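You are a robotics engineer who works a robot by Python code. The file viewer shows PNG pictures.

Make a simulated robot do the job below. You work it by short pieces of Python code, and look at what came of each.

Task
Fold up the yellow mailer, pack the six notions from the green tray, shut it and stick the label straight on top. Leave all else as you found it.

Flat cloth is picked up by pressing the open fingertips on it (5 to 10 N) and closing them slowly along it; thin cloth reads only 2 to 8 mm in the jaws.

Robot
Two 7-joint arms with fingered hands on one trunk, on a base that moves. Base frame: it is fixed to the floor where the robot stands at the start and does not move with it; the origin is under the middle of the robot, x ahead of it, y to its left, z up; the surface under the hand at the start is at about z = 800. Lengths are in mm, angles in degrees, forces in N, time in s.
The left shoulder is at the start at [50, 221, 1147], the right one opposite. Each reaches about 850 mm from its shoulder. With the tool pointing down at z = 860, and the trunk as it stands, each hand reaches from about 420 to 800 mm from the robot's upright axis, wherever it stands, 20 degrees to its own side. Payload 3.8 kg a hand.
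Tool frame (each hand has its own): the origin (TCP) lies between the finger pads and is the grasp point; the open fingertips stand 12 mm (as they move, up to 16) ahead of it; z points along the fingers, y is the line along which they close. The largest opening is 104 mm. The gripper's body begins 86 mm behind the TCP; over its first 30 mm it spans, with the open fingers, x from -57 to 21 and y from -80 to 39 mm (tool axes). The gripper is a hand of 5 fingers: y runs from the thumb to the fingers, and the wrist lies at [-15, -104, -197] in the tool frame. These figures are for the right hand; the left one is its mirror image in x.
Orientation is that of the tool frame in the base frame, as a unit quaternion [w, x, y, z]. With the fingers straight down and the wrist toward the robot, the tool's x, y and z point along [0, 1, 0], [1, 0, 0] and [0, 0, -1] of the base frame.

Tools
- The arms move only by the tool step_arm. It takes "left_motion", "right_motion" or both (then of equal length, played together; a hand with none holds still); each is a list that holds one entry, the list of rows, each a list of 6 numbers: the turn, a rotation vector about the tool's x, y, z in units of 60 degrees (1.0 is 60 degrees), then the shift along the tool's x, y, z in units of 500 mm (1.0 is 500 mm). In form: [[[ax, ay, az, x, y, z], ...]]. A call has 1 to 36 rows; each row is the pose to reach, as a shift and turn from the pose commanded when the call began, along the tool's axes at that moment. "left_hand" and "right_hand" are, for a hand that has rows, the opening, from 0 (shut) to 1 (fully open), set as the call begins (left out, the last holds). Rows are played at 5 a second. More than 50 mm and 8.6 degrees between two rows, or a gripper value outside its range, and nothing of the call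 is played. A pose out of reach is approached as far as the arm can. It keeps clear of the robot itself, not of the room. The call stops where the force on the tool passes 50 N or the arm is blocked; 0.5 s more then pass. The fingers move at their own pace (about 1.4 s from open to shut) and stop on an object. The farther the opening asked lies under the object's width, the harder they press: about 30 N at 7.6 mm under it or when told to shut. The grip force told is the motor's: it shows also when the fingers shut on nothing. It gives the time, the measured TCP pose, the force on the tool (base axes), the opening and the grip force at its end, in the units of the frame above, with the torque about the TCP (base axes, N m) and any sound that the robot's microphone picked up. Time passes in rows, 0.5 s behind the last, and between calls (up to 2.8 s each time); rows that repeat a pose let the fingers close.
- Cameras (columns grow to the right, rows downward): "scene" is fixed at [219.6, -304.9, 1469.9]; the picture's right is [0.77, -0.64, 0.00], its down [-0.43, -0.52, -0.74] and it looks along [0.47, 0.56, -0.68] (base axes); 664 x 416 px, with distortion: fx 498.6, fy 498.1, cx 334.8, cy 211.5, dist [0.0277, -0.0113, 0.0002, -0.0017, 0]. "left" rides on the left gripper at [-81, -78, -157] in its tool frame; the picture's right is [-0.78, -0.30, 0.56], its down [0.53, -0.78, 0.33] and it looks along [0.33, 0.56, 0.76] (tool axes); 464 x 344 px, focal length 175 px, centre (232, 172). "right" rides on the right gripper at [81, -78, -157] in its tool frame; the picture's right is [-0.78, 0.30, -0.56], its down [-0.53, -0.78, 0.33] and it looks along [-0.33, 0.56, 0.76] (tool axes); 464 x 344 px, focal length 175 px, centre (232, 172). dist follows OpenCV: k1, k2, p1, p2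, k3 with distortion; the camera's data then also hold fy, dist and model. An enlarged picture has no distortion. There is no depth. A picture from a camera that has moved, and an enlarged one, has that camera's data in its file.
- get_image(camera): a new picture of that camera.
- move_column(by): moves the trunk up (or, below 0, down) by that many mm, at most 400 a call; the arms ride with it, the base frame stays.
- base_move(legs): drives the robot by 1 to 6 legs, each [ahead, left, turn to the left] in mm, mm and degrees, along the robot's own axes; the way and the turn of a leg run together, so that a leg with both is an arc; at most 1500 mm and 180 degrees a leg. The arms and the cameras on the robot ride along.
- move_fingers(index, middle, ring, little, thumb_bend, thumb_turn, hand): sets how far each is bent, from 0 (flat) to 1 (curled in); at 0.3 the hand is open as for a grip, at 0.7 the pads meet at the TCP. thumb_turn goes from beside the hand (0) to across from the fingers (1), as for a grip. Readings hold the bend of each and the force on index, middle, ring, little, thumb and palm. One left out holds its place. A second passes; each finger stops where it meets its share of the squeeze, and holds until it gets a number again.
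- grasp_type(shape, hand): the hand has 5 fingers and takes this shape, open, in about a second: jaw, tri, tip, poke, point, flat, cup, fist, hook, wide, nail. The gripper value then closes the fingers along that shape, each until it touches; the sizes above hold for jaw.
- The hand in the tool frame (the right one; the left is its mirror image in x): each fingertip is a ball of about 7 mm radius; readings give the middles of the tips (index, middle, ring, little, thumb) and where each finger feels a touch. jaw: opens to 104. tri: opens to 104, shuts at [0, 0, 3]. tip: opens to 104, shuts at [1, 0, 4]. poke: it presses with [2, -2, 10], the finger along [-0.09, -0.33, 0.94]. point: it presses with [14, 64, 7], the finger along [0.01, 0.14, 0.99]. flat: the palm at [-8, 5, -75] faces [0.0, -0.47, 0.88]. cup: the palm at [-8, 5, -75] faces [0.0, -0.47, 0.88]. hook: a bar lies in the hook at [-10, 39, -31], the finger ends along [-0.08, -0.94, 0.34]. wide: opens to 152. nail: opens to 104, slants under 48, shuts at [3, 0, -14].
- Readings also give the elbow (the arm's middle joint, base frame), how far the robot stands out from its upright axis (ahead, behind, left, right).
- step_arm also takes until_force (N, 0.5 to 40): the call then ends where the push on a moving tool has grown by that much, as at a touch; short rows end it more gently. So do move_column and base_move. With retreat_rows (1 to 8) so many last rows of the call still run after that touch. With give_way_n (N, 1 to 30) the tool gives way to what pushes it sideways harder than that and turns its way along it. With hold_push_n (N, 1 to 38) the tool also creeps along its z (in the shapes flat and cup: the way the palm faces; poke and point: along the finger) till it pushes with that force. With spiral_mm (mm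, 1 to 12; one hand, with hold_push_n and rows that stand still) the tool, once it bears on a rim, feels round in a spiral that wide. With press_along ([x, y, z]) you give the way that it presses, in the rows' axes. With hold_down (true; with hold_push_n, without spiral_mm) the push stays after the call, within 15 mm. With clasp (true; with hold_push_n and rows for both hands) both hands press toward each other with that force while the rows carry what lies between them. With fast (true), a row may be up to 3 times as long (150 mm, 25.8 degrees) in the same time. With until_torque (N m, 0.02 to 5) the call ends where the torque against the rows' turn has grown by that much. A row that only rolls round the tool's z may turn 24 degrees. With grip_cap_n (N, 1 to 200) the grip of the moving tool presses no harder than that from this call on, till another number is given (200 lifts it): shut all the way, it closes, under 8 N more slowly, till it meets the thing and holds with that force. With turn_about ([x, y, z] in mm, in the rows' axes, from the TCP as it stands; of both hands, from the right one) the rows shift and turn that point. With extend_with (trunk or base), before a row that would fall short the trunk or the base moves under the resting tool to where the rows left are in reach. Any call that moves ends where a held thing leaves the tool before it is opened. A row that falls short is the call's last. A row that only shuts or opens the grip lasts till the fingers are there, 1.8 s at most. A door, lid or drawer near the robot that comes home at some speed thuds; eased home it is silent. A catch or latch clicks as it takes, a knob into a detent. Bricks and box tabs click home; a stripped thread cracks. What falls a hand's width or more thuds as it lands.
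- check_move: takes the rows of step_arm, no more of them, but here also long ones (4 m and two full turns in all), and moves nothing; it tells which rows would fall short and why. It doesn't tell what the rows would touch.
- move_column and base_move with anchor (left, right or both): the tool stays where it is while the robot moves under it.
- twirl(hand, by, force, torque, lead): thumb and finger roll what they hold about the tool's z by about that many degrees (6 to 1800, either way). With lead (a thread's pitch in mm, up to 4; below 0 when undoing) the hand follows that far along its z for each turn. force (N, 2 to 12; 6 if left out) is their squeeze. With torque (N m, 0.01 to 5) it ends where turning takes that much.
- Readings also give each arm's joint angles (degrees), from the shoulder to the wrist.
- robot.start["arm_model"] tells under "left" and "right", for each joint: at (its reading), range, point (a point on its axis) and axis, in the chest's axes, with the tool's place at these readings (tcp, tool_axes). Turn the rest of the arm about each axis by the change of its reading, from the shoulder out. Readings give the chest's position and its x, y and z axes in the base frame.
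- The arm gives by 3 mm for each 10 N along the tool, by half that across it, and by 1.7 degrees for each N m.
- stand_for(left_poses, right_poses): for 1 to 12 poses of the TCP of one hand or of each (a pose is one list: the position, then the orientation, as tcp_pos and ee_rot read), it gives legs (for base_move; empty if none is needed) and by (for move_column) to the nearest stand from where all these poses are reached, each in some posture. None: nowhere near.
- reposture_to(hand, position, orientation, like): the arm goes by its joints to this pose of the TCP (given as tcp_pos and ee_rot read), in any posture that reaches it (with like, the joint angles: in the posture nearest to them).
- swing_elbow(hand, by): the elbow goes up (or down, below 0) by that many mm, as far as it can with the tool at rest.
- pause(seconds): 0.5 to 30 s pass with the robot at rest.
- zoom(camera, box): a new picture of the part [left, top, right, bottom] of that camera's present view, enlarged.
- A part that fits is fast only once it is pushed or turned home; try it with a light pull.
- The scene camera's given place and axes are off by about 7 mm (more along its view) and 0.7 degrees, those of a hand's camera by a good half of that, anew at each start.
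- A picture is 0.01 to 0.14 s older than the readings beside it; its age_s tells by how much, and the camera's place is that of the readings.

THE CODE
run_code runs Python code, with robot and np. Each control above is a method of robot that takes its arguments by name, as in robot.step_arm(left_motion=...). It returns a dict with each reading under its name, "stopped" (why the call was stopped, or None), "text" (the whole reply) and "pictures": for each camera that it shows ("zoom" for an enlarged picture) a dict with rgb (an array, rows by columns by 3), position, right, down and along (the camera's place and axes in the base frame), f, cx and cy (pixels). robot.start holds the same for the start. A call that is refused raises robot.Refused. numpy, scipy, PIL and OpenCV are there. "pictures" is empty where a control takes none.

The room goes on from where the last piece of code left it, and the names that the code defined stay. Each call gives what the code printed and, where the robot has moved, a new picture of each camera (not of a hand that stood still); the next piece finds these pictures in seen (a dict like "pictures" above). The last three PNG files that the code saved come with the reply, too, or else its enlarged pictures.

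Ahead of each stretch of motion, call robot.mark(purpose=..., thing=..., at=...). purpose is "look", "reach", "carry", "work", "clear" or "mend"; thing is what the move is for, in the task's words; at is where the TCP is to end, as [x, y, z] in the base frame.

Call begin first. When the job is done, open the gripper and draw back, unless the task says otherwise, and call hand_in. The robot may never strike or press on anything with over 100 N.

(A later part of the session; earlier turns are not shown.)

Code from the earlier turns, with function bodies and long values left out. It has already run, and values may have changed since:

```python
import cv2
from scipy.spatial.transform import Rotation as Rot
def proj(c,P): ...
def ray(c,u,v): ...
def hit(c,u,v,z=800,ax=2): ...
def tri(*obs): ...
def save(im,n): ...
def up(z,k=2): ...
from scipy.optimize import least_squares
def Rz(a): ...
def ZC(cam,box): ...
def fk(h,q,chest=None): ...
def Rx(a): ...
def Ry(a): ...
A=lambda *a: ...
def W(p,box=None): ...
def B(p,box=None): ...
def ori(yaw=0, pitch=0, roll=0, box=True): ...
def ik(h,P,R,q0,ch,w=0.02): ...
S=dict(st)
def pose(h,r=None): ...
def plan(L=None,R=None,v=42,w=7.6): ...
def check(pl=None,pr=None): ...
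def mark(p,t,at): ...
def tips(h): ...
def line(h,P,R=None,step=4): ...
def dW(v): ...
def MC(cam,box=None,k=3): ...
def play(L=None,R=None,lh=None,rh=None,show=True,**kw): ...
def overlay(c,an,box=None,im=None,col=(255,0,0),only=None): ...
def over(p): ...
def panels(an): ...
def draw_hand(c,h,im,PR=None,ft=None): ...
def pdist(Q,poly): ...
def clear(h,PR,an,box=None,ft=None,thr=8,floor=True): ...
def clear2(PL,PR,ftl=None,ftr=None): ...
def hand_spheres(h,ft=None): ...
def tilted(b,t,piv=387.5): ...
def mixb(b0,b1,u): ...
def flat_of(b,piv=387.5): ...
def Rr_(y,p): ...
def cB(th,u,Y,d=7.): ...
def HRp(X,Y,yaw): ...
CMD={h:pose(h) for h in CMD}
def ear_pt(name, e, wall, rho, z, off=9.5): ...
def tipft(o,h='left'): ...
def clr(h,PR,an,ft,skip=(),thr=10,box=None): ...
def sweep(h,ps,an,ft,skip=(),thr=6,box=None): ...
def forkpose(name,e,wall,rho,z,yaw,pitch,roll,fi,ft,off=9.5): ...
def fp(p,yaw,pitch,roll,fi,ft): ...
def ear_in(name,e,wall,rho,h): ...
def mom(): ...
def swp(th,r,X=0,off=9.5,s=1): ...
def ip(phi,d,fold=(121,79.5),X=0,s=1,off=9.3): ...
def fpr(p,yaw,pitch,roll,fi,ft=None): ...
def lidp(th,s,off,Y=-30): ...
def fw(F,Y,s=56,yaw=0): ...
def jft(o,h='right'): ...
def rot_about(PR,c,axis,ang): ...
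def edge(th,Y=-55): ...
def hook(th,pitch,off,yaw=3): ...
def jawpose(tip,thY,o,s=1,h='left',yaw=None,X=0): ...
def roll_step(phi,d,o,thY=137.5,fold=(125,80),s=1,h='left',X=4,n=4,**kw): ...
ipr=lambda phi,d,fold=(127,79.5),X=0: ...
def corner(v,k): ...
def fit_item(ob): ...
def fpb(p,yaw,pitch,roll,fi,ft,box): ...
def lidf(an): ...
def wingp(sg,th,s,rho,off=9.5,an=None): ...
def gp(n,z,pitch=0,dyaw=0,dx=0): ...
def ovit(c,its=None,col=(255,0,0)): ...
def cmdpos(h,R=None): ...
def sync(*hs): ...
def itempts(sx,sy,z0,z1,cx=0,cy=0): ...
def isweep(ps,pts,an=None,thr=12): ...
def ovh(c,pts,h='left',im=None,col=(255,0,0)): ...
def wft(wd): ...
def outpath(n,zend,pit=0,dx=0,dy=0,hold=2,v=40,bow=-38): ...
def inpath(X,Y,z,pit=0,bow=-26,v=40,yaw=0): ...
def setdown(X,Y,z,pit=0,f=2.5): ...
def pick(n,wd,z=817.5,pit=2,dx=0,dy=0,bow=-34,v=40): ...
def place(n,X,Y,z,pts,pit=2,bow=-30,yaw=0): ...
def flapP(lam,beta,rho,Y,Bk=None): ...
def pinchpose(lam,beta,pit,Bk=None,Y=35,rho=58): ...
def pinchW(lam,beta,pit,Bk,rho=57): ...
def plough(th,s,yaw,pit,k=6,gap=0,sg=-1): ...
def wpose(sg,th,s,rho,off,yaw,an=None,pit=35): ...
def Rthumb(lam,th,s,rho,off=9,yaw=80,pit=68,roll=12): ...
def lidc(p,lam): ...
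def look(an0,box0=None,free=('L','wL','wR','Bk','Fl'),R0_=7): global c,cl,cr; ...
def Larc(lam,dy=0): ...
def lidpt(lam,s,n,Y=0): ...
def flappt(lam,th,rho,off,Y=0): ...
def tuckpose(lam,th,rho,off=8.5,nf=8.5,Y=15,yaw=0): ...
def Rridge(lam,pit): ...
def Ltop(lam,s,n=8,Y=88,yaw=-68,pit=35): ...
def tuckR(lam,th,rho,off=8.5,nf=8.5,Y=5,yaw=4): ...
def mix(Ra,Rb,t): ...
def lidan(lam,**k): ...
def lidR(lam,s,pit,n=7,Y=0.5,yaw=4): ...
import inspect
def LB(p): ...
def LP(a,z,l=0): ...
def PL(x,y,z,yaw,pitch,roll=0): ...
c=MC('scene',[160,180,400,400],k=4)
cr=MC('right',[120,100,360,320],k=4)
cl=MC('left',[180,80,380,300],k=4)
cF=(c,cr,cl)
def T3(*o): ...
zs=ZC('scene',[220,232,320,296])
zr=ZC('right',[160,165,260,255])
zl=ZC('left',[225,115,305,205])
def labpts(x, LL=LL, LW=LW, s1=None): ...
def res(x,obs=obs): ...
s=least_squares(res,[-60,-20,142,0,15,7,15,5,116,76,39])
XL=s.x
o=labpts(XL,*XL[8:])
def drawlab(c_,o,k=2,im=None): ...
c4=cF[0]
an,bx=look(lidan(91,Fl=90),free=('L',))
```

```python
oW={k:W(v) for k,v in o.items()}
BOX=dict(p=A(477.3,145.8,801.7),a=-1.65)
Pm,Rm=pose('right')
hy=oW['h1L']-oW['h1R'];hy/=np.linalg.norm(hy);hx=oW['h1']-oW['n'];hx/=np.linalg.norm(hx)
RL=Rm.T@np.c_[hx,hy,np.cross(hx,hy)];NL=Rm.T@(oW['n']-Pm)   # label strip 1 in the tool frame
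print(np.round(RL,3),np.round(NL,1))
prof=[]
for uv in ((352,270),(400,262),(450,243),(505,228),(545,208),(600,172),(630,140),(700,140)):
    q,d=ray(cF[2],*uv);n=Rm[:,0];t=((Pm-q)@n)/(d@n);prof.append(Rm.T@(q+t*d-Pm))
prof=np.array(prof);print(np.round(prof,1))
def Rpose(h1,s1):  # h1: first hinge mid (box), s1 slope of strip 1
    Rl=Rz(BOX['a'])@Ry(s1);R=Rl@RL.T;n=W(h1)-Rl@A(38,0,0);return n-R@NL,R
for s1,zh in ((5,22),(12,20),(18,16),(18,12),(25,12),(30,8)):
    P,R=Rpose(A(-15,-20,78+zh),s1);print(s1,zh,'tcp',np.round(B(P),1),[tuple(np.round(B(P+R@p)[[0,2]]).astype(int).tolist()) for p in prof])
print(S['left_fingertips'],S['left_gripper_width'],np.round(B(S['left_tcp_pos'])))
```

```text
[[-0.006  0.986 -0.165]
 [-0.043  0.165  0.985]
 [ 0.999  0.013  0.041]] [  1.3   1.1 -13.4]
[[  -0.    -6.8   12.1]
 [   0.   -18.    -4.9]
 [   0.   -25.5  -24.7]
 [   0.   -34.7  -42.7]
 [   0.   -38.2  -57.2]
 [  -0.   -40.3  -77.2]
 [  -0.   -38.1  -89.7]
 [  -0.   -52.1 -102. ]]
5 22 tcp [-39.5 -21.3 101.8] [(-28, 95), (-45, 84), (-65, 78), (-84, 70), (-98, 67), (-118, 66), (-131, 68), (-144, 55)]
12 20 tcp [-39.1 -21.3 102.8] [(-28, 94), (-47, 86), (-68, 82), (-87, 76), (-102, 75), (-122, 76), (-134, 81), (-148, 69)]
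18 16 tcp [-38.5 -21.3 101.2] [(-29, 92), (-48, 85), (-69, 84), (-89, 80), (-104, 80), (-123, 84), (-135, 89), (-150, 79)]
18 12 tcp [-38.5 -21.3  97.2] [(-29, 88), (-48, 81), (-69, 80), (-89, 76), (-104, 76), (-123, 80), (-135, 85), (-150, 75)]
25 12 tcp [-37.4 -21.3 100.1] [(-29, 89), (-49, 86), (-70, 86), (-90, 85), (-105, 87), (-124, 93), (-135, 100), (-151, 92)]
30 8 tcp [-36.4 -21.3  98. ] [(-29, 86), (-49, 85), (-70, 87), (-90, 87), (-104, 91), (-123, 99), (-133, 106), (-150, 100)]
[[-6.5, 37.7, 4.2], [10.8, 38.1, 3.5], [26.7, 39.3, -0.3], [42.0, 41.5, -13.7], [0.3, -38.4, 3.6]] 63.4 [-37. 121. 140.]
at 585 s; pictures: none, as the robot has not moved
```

```python
YT=-20
ftL=wft(36);print(np.round(ftL,1))
RH=Rpose(A(-4.5,YT,131),19);RM=Rpose(A(-11,YT,111),20.5);RE=Rpose(A(-16.3,YT,94),22)
print(np.round(B(RH[0]),1),np.round(B(RE[0]),1))
_,pr=plan(R=[RH,RM,RE]);print(check(pr=pr))
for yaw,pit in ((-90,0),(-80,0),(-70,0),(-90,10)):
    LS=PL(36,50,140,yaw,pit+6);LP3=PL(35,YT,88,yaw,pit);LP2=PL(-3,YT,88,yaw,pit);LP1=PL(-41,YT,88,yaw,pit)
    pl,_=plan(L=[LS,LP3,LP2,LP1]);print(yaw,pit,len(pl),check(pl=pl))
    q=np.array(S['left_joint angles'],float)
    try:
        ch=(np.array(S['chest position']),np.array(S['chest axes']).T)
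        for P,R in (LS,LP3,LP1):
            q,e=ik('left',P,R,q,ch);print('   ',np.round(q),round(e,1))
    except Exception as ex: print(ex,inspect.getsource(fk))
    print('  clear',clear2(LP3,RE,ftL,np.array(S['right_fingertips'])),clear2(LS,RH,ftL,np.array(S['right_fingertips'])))
```

```text
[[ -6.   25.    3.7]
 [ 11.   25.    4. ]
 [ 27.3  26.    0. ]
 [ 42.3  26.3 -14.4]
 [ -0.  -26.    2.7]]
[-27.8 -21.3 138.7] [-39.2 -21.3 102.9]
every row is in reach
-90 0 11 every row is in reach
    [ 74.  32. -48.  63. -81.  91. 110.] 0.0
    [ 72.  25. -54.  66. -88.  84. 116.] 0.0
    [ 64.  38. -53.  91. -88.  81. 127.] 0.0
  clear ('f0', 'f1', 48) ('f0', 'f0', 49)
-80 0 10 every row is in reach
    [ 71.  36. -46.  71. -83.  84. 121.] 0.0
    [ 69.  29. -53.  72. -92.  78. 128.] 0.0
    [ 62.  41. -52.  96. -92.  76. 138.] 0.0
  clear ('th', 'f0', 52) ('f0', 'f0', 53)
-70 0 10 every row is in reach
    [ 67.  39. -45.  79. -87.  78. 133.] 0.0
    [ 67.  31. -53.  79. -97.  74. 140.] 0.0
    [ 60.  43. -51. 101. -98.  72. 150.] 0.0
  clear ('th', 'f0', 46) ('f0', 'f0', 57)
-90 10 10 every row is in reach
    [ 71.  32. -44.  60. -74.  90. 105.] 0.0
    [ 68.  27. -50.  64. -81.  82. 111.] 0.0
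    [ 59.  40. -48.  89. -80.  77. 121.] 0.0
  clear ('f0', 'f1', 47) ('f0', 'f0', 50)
at 585 s; pictures: scene
```

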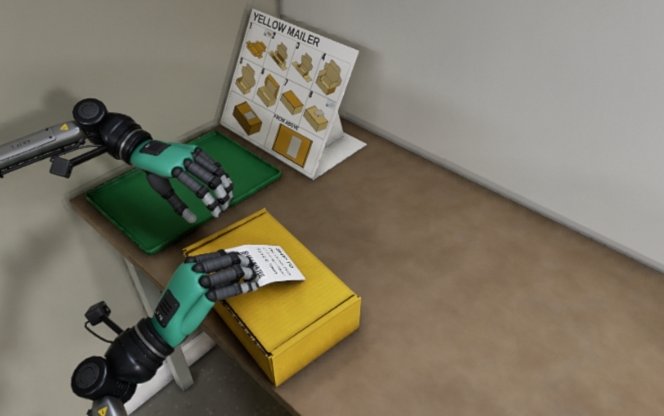

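```python
print('cmd-meas',np.round(CMD['right'][0]-Pm,1),np.round(np.degrees(Rot.from_matrix(CMD['right'][1]@Rm.T).as_rotvec()),2),np.round(CMD['left'][0]-pose('left')[0],1))
RH=Rpose(A(-4.5,YT,133),19)
LS=PL(34,58,138,-85,6)
pl,pr=plan(L=[LS],R=[RH],v=25,w=6);print(len(pl),check(pl,pr))
mark('carry','label',RH[0])
r=play(L=pl,R=pr,lh=36/152);sync()
print(np.round(B(RH[0]),1),S['right_fingertips'],S['left_fingertips'])
zs=ZC('scene',[225,228,325,292]);save(up(zs,2),'a.png')
zr=ZC('right',[160,165,260,255]);save(up(zr,2),'b.png')
zl=MC('left',[200,60,420,280],k=4);save(zl['rgb'],'c.png')
```

```text
cmd-meas [-0.3 -0.2  2. ] [0. 0. 0.] [1.9 0.6 0.4]
7 every row is in reach
t 587.9 stopped: None
  left box [31.6, 56.2, 139.1] F [-0.1, -0.2, 0.3] w 37.5 ff [0.0, 0.0, 0.0, 0.1, 0.0, 0.1] q [72, 36, -48, 68, -80, 87, 116]
  right box [-28.0, -20.5, 140.0] F [-0.3, 0.1, -0.5] w 0.1 ff [7.8, 5.0, 0.2, 0.1, 12.6, 0.0] q [30, 8, -69, 98, -84, -67, 81]
   left off last row by [-2.4 -1.8  1.1] 0.1
  sync left [ 0.8  0.8 -1.1] res 0.7
  sync right [-0.3  0.1 -0. ] res 0.8
[-27.8 -21.3 140.7] [[4.9, 5.7, 2.9], [-12.5, 3.9, 3.9], [-27.0, 0.2, -0.3], [-41.6, 2.1, -11.6], [0.2, -4.6, 2.5]] [[-6.2, 25.0, 4.3], [11.1, 24.9, 4.7], [27.3, 26.2, 0.8], [42.4, 27.8, -12.2], [0.6, -26.6, 1.9]]
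at 588 s; pictures: scene, right, left, a.png, b.png, c.png
```

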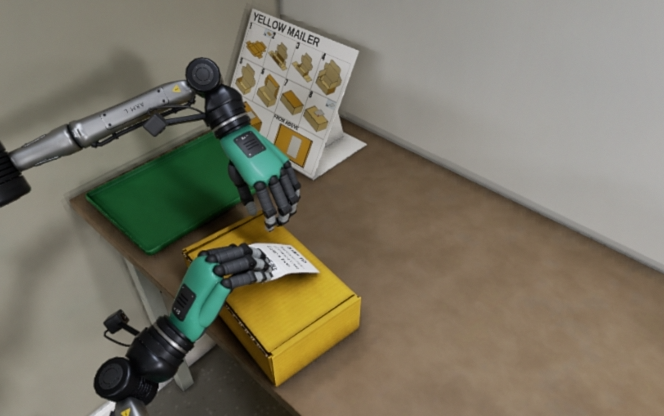

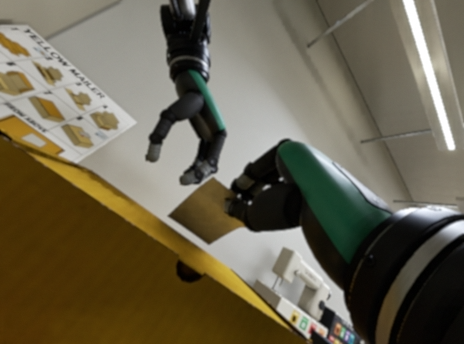

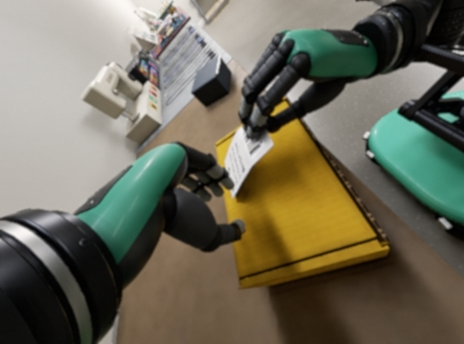

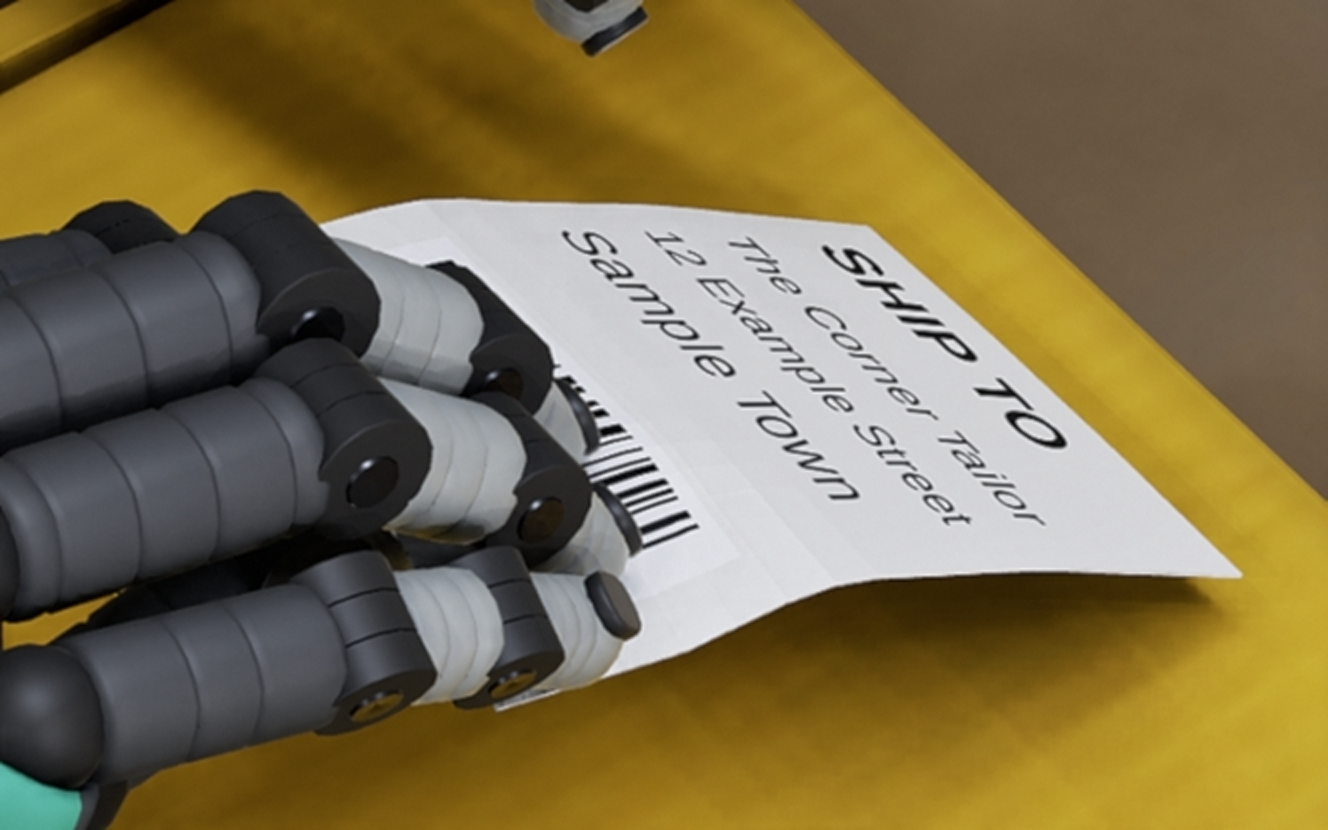

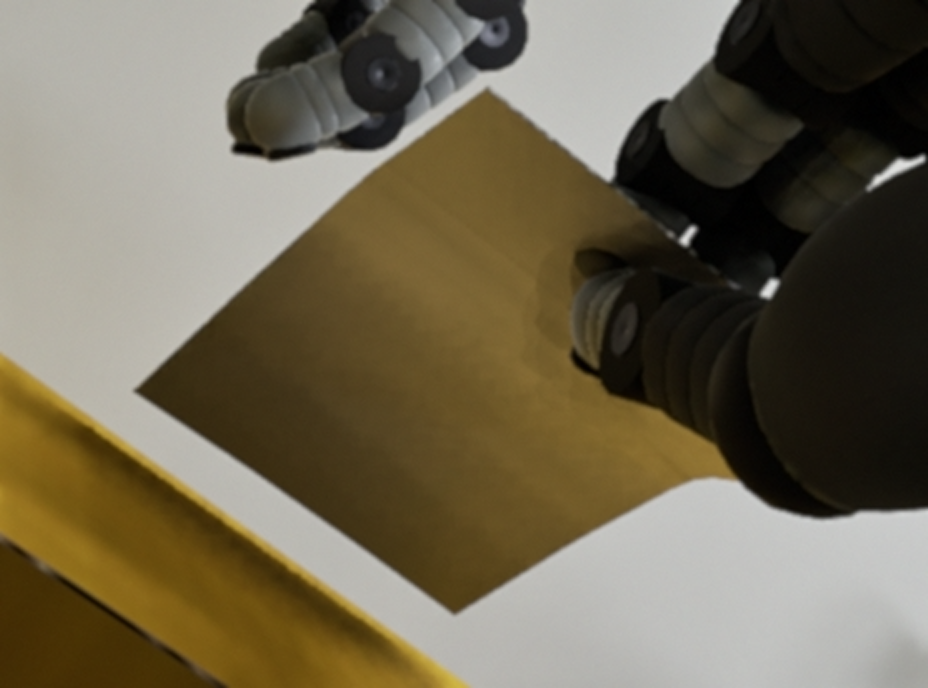

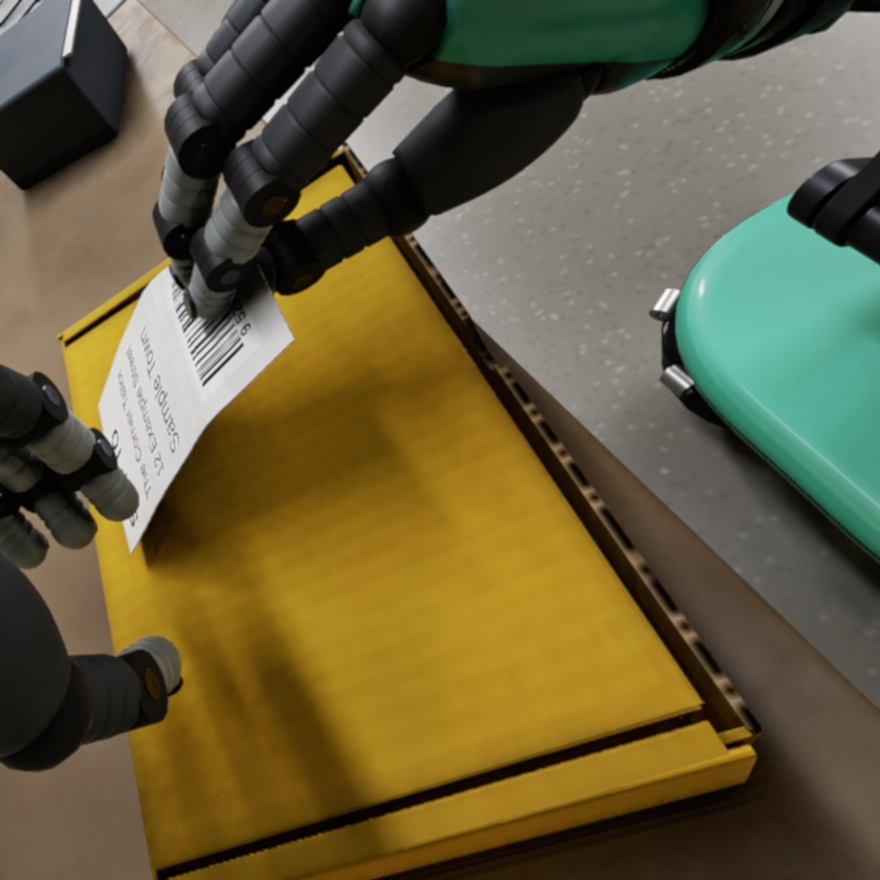

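```python
h=lambda u,v:(u/2-.25,v/2-.25)
fL=T3((zs,*h(868,225)),(zr,*h(135,390)),(zl,131,553));fR=T3((zs,*h(1242,575)),(zr,*h(455,614)),(zl,98,408));nL=T3((zr,*h(488,89)),(zl,294,339))
print(fL,fR,nL)
print('sr only',T3((zs,*h(868,225)),(zr,*h(135,390))),T3((zs,*h(1242,575)),(zr,*h(455,614))))
obs2=[(zs,'fL',868,225,1),(zs,'fR',1242,575,1),(zs,'nR',497,710,.5),(zs,'h1L',440,199,.3),(zs,'h1R',815,592,.3),(zr,'nL',488,89,1),(zr,'fL',135,390,1),(zr,'fR',455,614,1),(zl,'nL',588.5,678.5,1),(zl,'fL',262.5,1106.5,1),(zl,'fR',196.5,816.5,.7)]
s=least_squares(lambda x:res(x,obs2),[-40,-20,145,0,19,0,15,5,114,76,38]);print(np.round(s.x,1),np.round(np.sqrt(np.mean(s.fun**2)),2));X2=s.x
o2=labpts(X2,*X2[8:]);print({k:np.round(v,1).tolist() for k,v in o2.items()})
# box edges in the left camera
for uv in ((703,706),(160,871),(342,165),(66,345)): print(np.round(B(hit(zl,*uv,z=801.7+78)),1))
for uv in ((785,0),(1327,500)): print('back edge scene',np.round(B(hit(zs,*h(*uv),z=801.7+78)),1))
```

```text
(array([56.5, 17.2, 90.3]), [0.5, 1.9, 1.9]) (array([ 58. , -57.8,  90.8]), [1.2, 1.2, 1.4]) (array([-38.8,  17.2, 147.8]), [1.6, 1.6])
sr only (array([56.9, 18.5, 89.1]), [0.6, 0.6]) (array([ 57.7, -57.1,  90. ]), [0.8, 0.8])
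[-39.8 -20.6 147.    0.2  21.1   0.2  11.6   5.3 113.2  75.   39.9] 0.85
{'nL': [-39.9, 16.9, 147.1], 'nR': [-39.7, -58.1, 146.9], 'n': [-39.8, -20.6, 147.0], 'h1L': [-2.6, 17.0, 132.8], 'h1R': [-2.4, -58.0, 132.5], 'h1': [-2.5, -20.5, 132.7], 'h2L': [28.3, 17.2, 113.0], 'h2R': [28.4, -57.9, 112.8], 'h2': [28.3, -20.3, 112.9], 'fL': [57.1, 17.3, 90.5], 'fR': [57.3, -57.7, 90.2], 'f': [57.2, -20.2, 90.4]}
[-77.5 115.   78. ]
[ 76.7 116.1  78. ]
[ -77.  -118.6   78. ]
[  78.6 -124.5   78. ]
back edge scene [78.  67.3 78. ]
back edge scene [ 79. -47.  78.]
at 588 s; pictures: none, as the robot has not moved
```

```python
Pm,Rm=pose('right');oW={k:W(v) for k,v in o2.items()}
hy=oW['h1L']-oW['h1R'];hy/=np.linalg.norm(hy);hx=oW['h1']-oW['n'];hx/=np.linalg.norm(hx)
RL=Rm.T@np.c_[hx,hy,np.cross(hx,hy)];NL=Rm.T@(oW['h1']-hx*38-Pm);print(np.round(NL,1))
wR=[Rpose(A(-3.2,YT-.3,121.5),21.3),Rpose(A(-10.5,YT-.3,111),22),Rpose(A(-14.3,YT-.3,102),22.6),Rpose(A(-16,YT-.3,94.5),23)]
wL=[PL(35,15,133,-85,3),PL(35,YT,108,-85,1.5)]
pl,pr=plan(L=wL,R=wR,v=14,w=6);print(len(pl),check(pl,pr))
P,R=wR[-1];print(np.round(B(P),1),[tuple(np.round(B(P+R@p)[[0,2]]).astype(int).tolist()) for p in prof])
ftL=np.array(S['left_fingertips'])
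for a,b in zip(pl,pr): print(np.round(B(a[0]+a[1]@ftL[0])),np.round(B(b[0]+b[1]@(NL+RL@A(38,0,0)))))
mark('carry','label',wR[-1][0])
r=play(L=pl,R=pr);sync()
zs=ZC('scene',[215,228,335,303]);save(up(zs,2),'a.png')
zr=ZC('right',[160,145,280,255]);save(up(zr,2),'b.png')
zl=MC('left',[180,80,400,300],k=4);save(zl['rgb'],'c.png')
```

```text
[ -0.5   3.2 -11.3]
7 every row is in reach
[-41.3 -20.3 102.7] [(-32, 93), (-51, 87), (-73, 87), (-93, 84), (-107, 85), (-127, 89), (-138, 95), (-154, 86)]
[ 29.  21. 136.] [ -3. -21. 128.]
[ 30.   8. 134.] [ -3. -20. 122.]
[ 31.  -5. 131.] [ -6. -20. 117.]
[ 31. -17. 128.] [-10. -20. 111.]
[ 31. -28. 121.] [-13. -20. 105.]
[ 31. -38. 112.] [-15. -20.  99.]
[ 31. -46. 104.] [-16. -20.  94.]
t 589.8 stopped: None
  left box [33.8, -18.4, 106.3] F [-0.7, 0.5, -0.9] w 37.5 ff [0.0, 0.1, 0.0, 0.0, 0.0, 0.1] q [72, 28, -54, 70, -87, 81, 123]
  right box [-41.0, -21.8, 102.8] F [0.7, 0.1, 0.4] w 0.1 ff [7.8, 5.2, 0.2, 0.1, 13.0, 0.0] q [28, 8, -70, 95, -87, -68, 85]
   left off last row by [-1.2  1.6 -1.7] 0.5
  sync left [ 0.7 -1.2  1.8] res 0.7
  sync right [-0.1 -0.1 -0.3] res 0.6
at 590 s; pictures: scene, right, left, a.png, b.png, c.png
```

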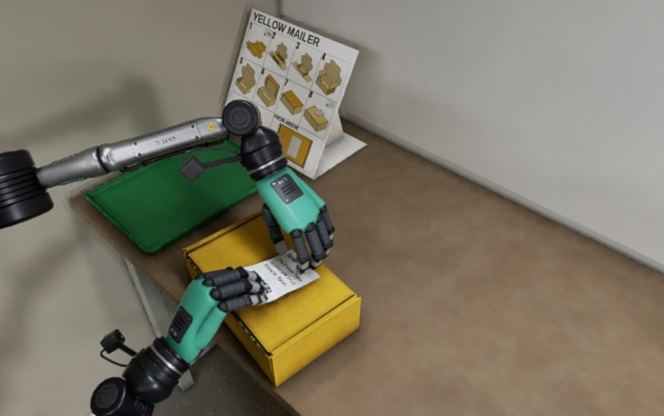

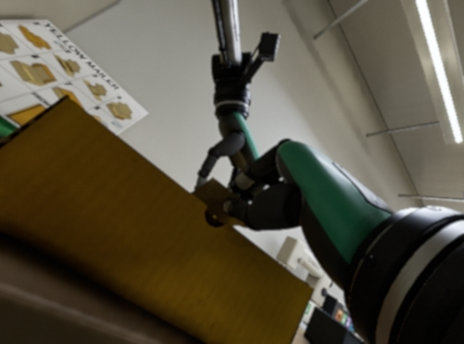

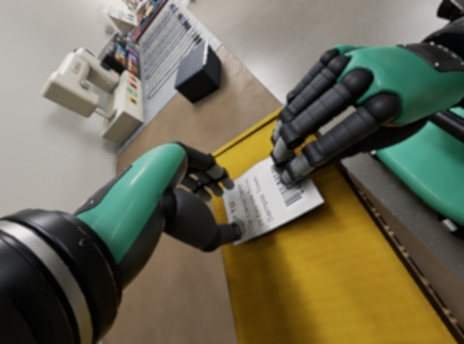

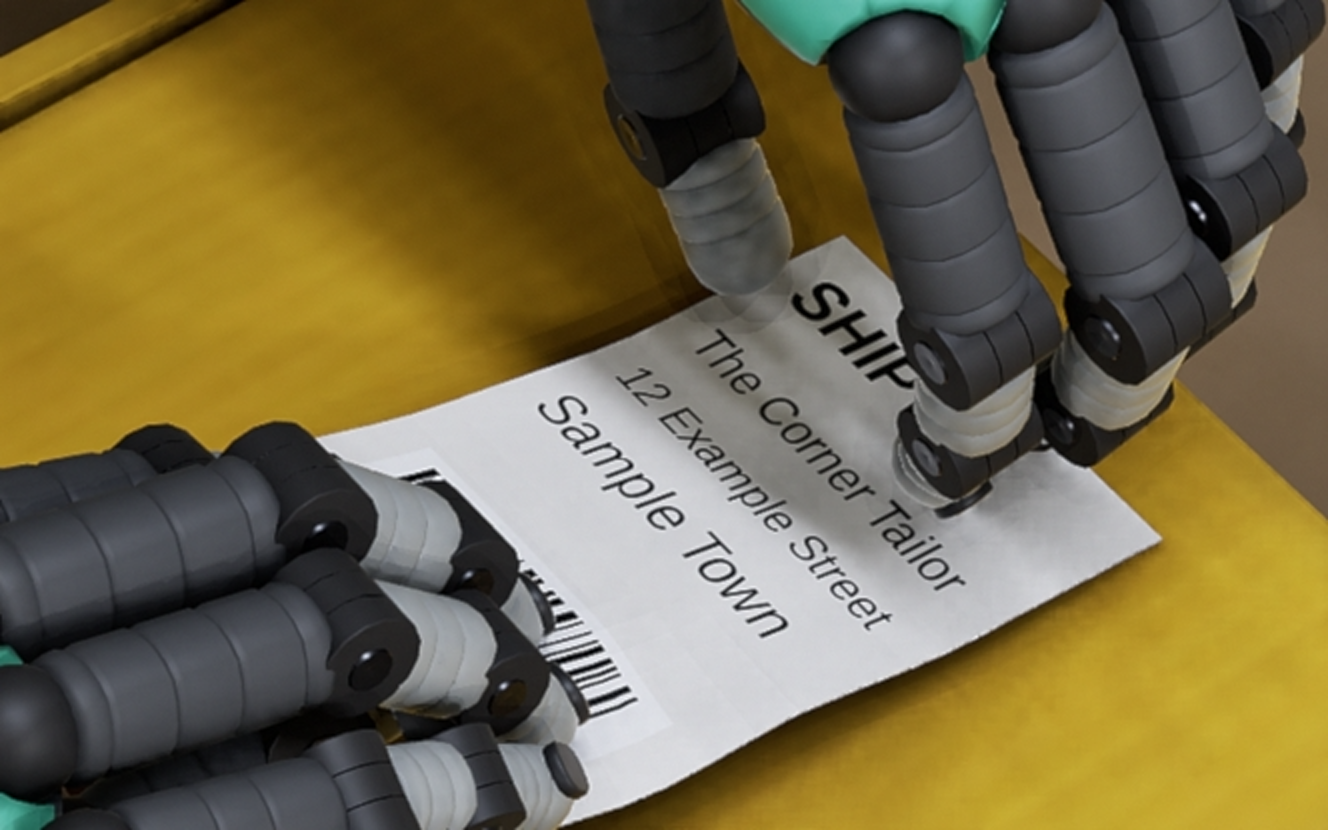

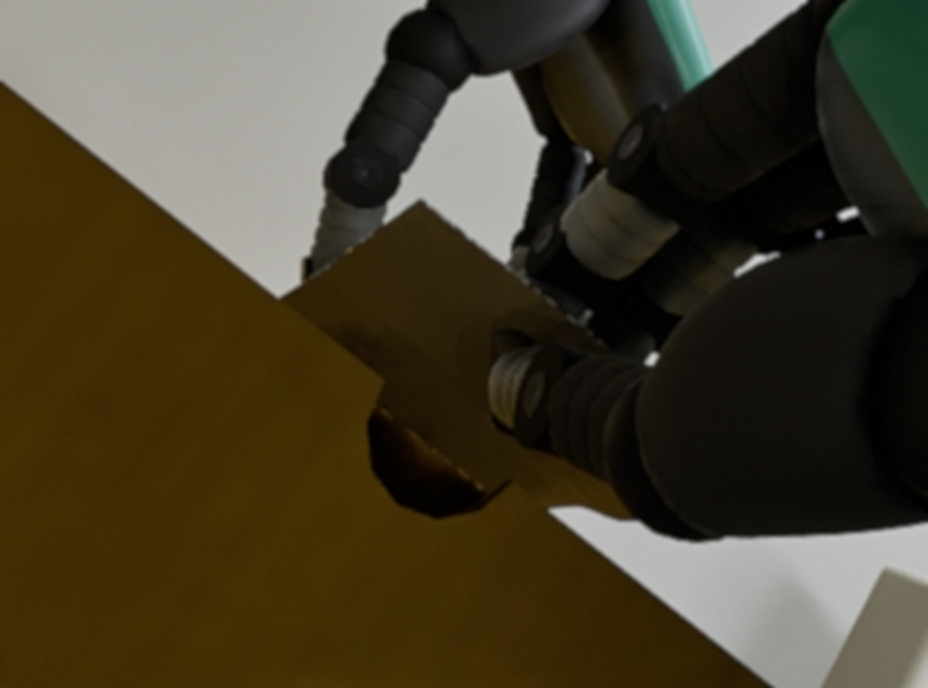

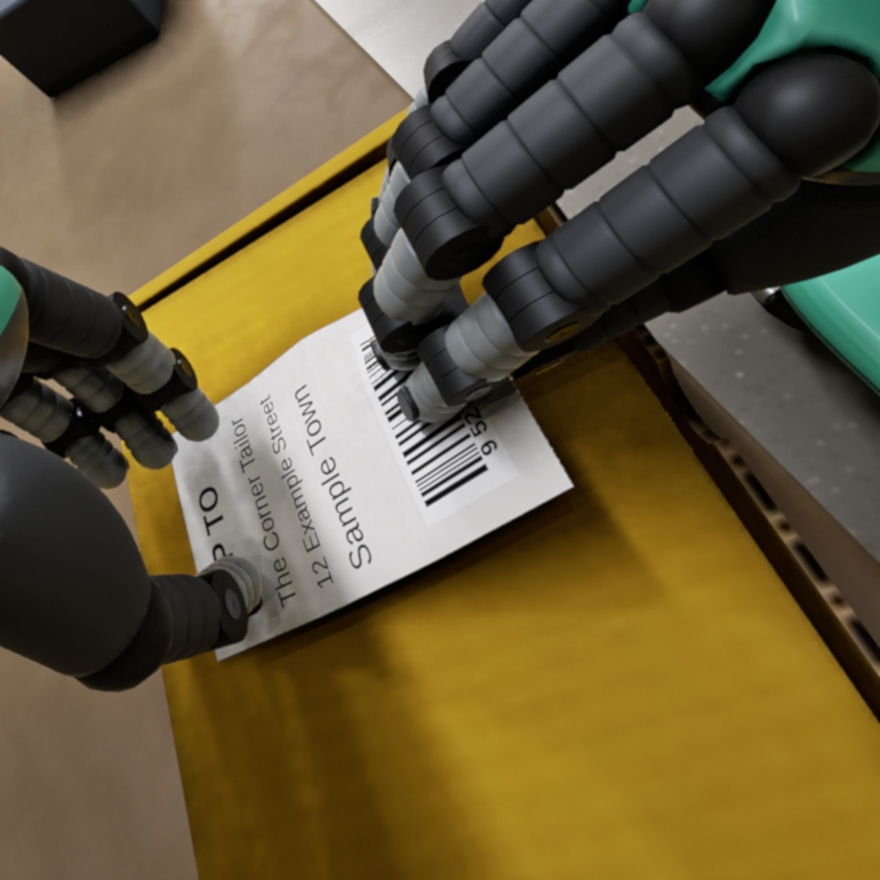

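```python
print(T3((zs,*h(843,235)),(zl,218,660)))
for z in (78,79):
    a=B(hit(zs,*h(843,235),z=801.7+z));b=B(hit(zs,*h(1162,541),z=801.7+z));print(np.round(a,1),np.round(b,1),np.degrees(np.arctan2(b[0]-a[0],a[1]-b[1])))
    a=B(hit(zs,*h(1020,237),z=801.7+z));b=B(hit(zs,*h(1327,517),z=801.7+z));print(' back',np.round(a,1),np.round(b,1),np.degrees(np.arctan2(b[0]-a[0],a[1]-b[1])))
a=B(hit(zl,218,660,z=801.7+78.5));b=B(hit(zl,172,460,z=801.7+78.5));print(np.round(a,1),np.round(b,1),np.degrees(np.arctan2(b[0]-a[0],a[1]-b[1])))
a=B(hit(zl,200,879,z=801.7+78.5));b=B(hit(zl,131,495,z=801.7+78.5));print(' back',np.round(a,1),np.round(b,1),np.degrees(np.arctan2(b[0]-a[0],a[1]-b[1])))
print('nL',T3((zr,*h(421,200)),(zl,573,487)));print(tips('left'))
```

```text
(array([55.3, 15. , 83.1]), [0.1, 0.1])
[57.8 19.  78. ] [ 58.2 -57.7  78. ] 0.29363186063169194
 back [78.1  2.  78. ] [ 79.2 -69.   78. ] 0.8484123294319441
[57.3 18.2 79. ] [ 57.7 -58.3  79. ] 0.29363186063181723
 back [77.6  1.2 79. ] [ 78.6 -69.7  79. ] 0.8484123294318302
[58.3 14.  78.5] [ 59.1 -53.5  78.5] 0.7103944565079161
 back [78.6 64.4 78.5] [ 79.  -48.8  78.5] 0.21598802982152596
nL (array([-51.9,  15.3, 108.3]), [1.1, 1.1])
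[[ 29.8 -43.9 102.4]
 [ 47.1 -42.4 102.1]
 [ 63.3 -42.2 106. ]
 [ 78.5 -42.2 119.1]
 [ 32.1   8.1 103.9]]
at 590 s; pictures: none, as the robot has not moved
```

```python
T=PL(36,YT-1,81,-85,3.2);mark('work','label',W(A(36,YT-1,88)))
r=play(L=line('left',T[0],T[1],step=3.5),until_force=6,show='both');sync('left')
print(tips('left'),S['left_fingertips'])
zs=ZC('scene',[215,228,335,303]);save(up(zs,2),'a.png')
zl=MC('left',[180,80,400,300],k=4);save(zl['rgb'],'c.png')
```

```text
t 591.7 stopped: stopped in row 7 (left hand): the force on the tool changed by as much as was asked; the commanded pose now lies on the row's line, as far along as the tool got
  left box [36.0, -21.8, 90.5] F [-0.2, 1.2, 1.5] w 35.6 ff [0.0, 0.1, 0.0, 0.0, 2.4, 0.0] q [71, 28, -54, 69, -87, 79, 121]
  right box [-41.0, -21.5, 102.9] F [0.5, 0.7, 0.1] w 0.1 ff [7.7, 5.1, 0.1, 0.0, 12.9, 0.0] q [28, 8, -70, 95, -87, -68, 85]
   left off last row by [ 0.1 -1.   9. ] 0.5
  sync left [-0.2  1.5  2.3] res 0.8
[[ 32.  -47.4  87.3]
 [ 49.2 -45.8  87. ]
 [ 65.5 -45.6  91. ]
 [ 80.6 -45.3 104.1]
 [ 33.5   4.1  86.4]] [[-6.2, 25.0, 4.3], [11.1, 24.9, 4.7], [27.3, 26.2, 0.8], [42.4, 27.8, -12.2], [-0.3, -26.2, 2.9]]
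at 592 s; pictures: scene, left, a.png, c.png
```

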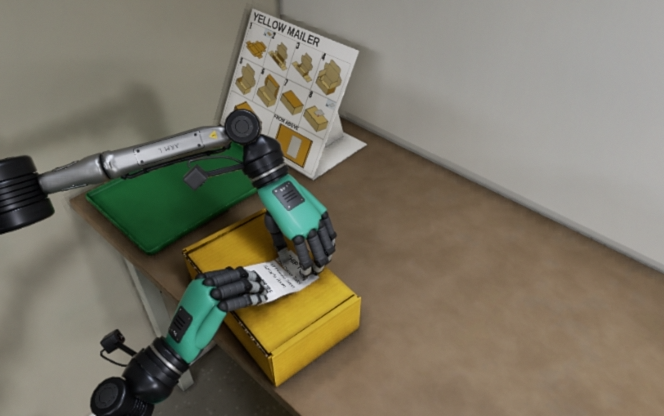

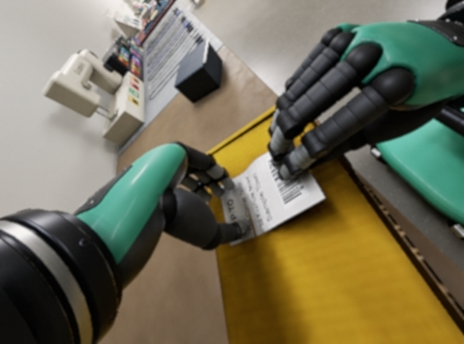

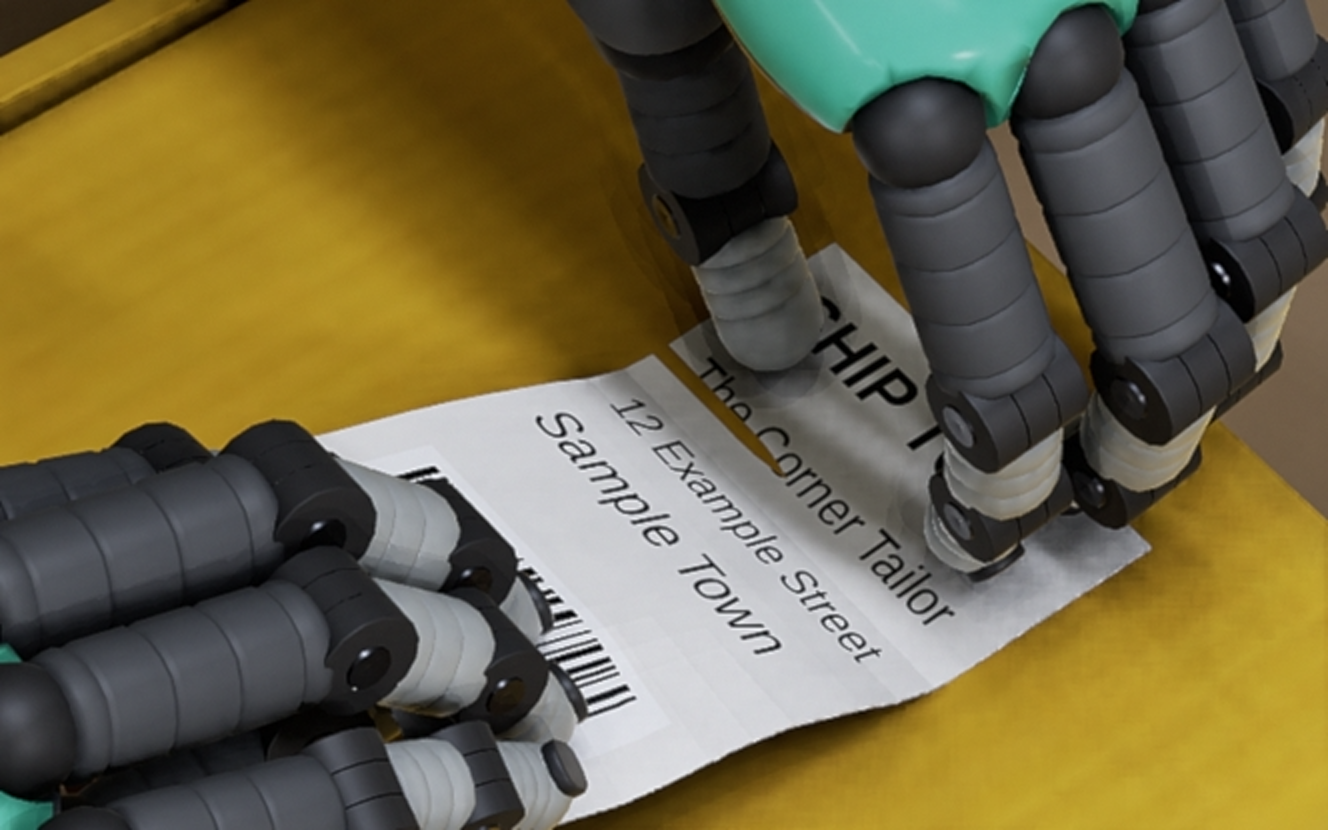

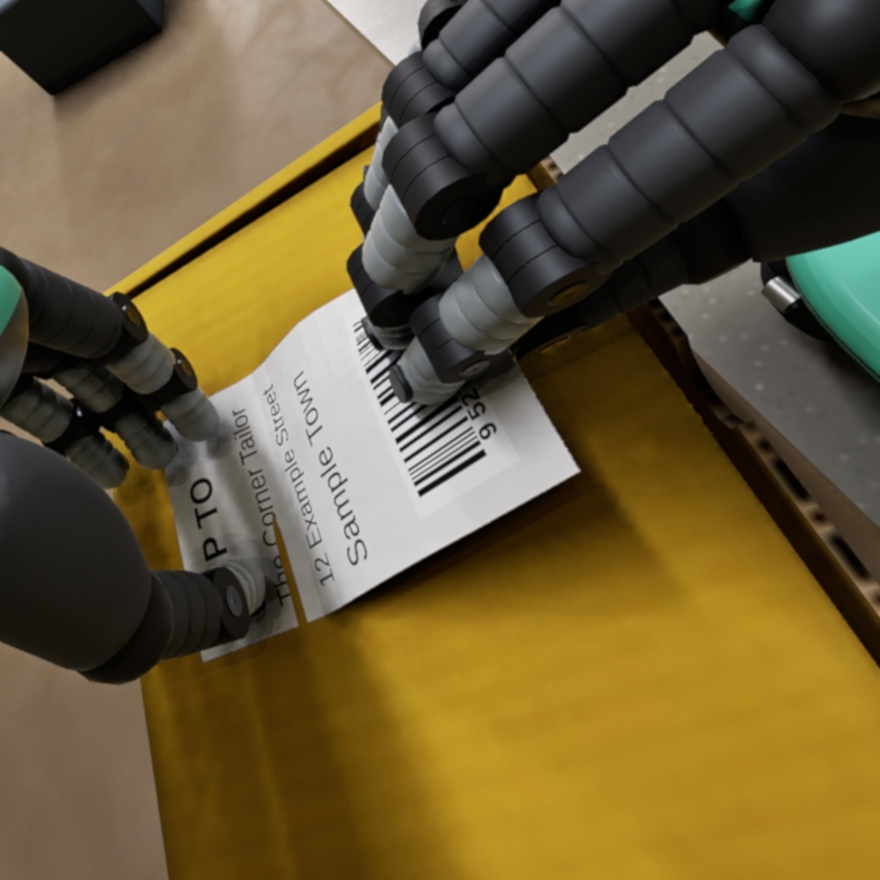

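```python
P=CMD['left'][0];Rn=ori(-85,1.5)
mark('work','label',P-A(0,0,3))
r=play(L=[(P-A(0,0,0.7),mix(CMD['left'][1],Rn,.5)),(P-A(0,0,1.4),Rn),(P-A(0,0,1.4),Rn),(P-A(0,0,1.4),Rn)],hold_push_n=7,hold_down=True,show='both')
print(tips('left'))
zs=ZC('scene',[215,228,335,303]);save(up(zs,2),'a.png')
```

```text
t 592.6 stopped: None
  left box [36.0, -21.4, 90.5] F [-0.0, 0.4, 7.0] w 36.1 ff [0.1, 0.1, 0.0, 0.1, 7.3, 0.0] q [72, 28, -55, 68, -88, 80, 121]
  right box [-41.1, -21.6, 102.9] F [1.8, 0.4, -0.1] w 0.1 ff [7.6, 5.0, 0.1, 0.0, 12.8, 0.1] q [28, 8, -70, 95, -87, -68, 85]
   left off last row by [ 0.2 -1.  -2.6] 0.3
[[ 32.1 -46.9  86.8]
 [ 49.3 -45.3  86.4]
 [ 65.5 -45.1  90.3]
 [ 80.7 -45.  103.2]
 [ 33.4   4.6  87. ]]
at 593 s; pictures: scene, a.png
```

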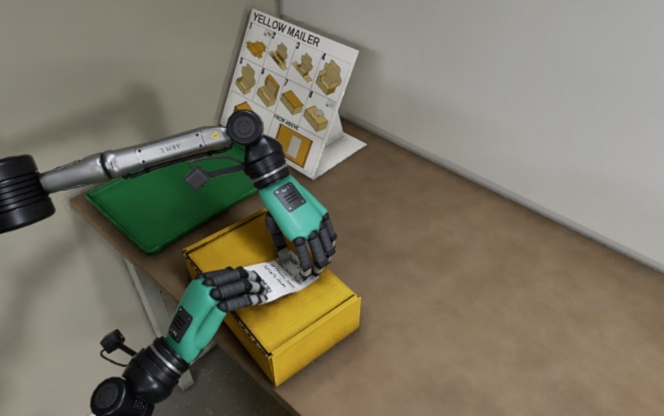

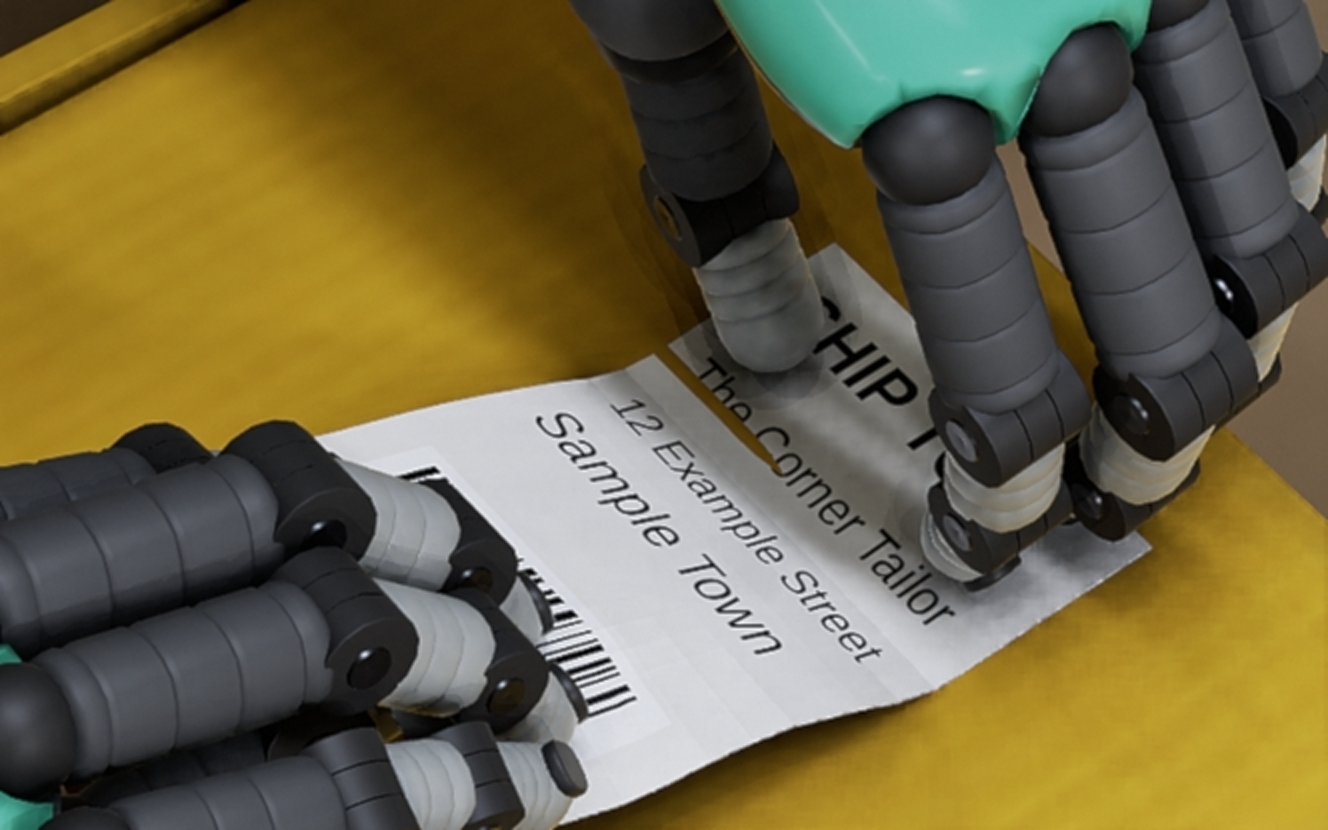

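```python
P,R=CMD['right']
off=[(0,0,0.6),(-2,0,3),(-9,0,5.5),(-19,0,8),(-31,0,11),(-44,0,15)]
pr=[(P+dW(a),R) for a in off];print(check(pr=pr))
mark('clear','label',pr[-1][0])
r=play(R=pr,rh=0.1,show='both');sync('right')
zs=ZC('scene',[200,228,335,312]);save(up(zs,2),'a.png')
zl=MC('left',[180,80,400,300],k=4);save(zl['rgb'],'c.png')
```

```text
every row is in reach
t 595.9 stopped: None
  left box [35.4, -22.3, 92.4] F [-2.9, -1.7, 6.7] w 37.2 ff [0.0, 0.1, 0.1, 0.1, 6.7, 0.1] q [71, 28, -55, 69, -88, 80, 122]
  right box [-84.5, -20.3, 116.3] F [0.8, -0.3, -0.8] w 11.8 ff [0.0, 0.1, 0.0, 0.0, 0.1, 0.0] q [24, 9, -73, 102, -89, -71, 80]
  sync right [ 0.2 -1.5 -0.2] res 0.8
at 596 s; pictures: scene, right, a.png, c.png
```

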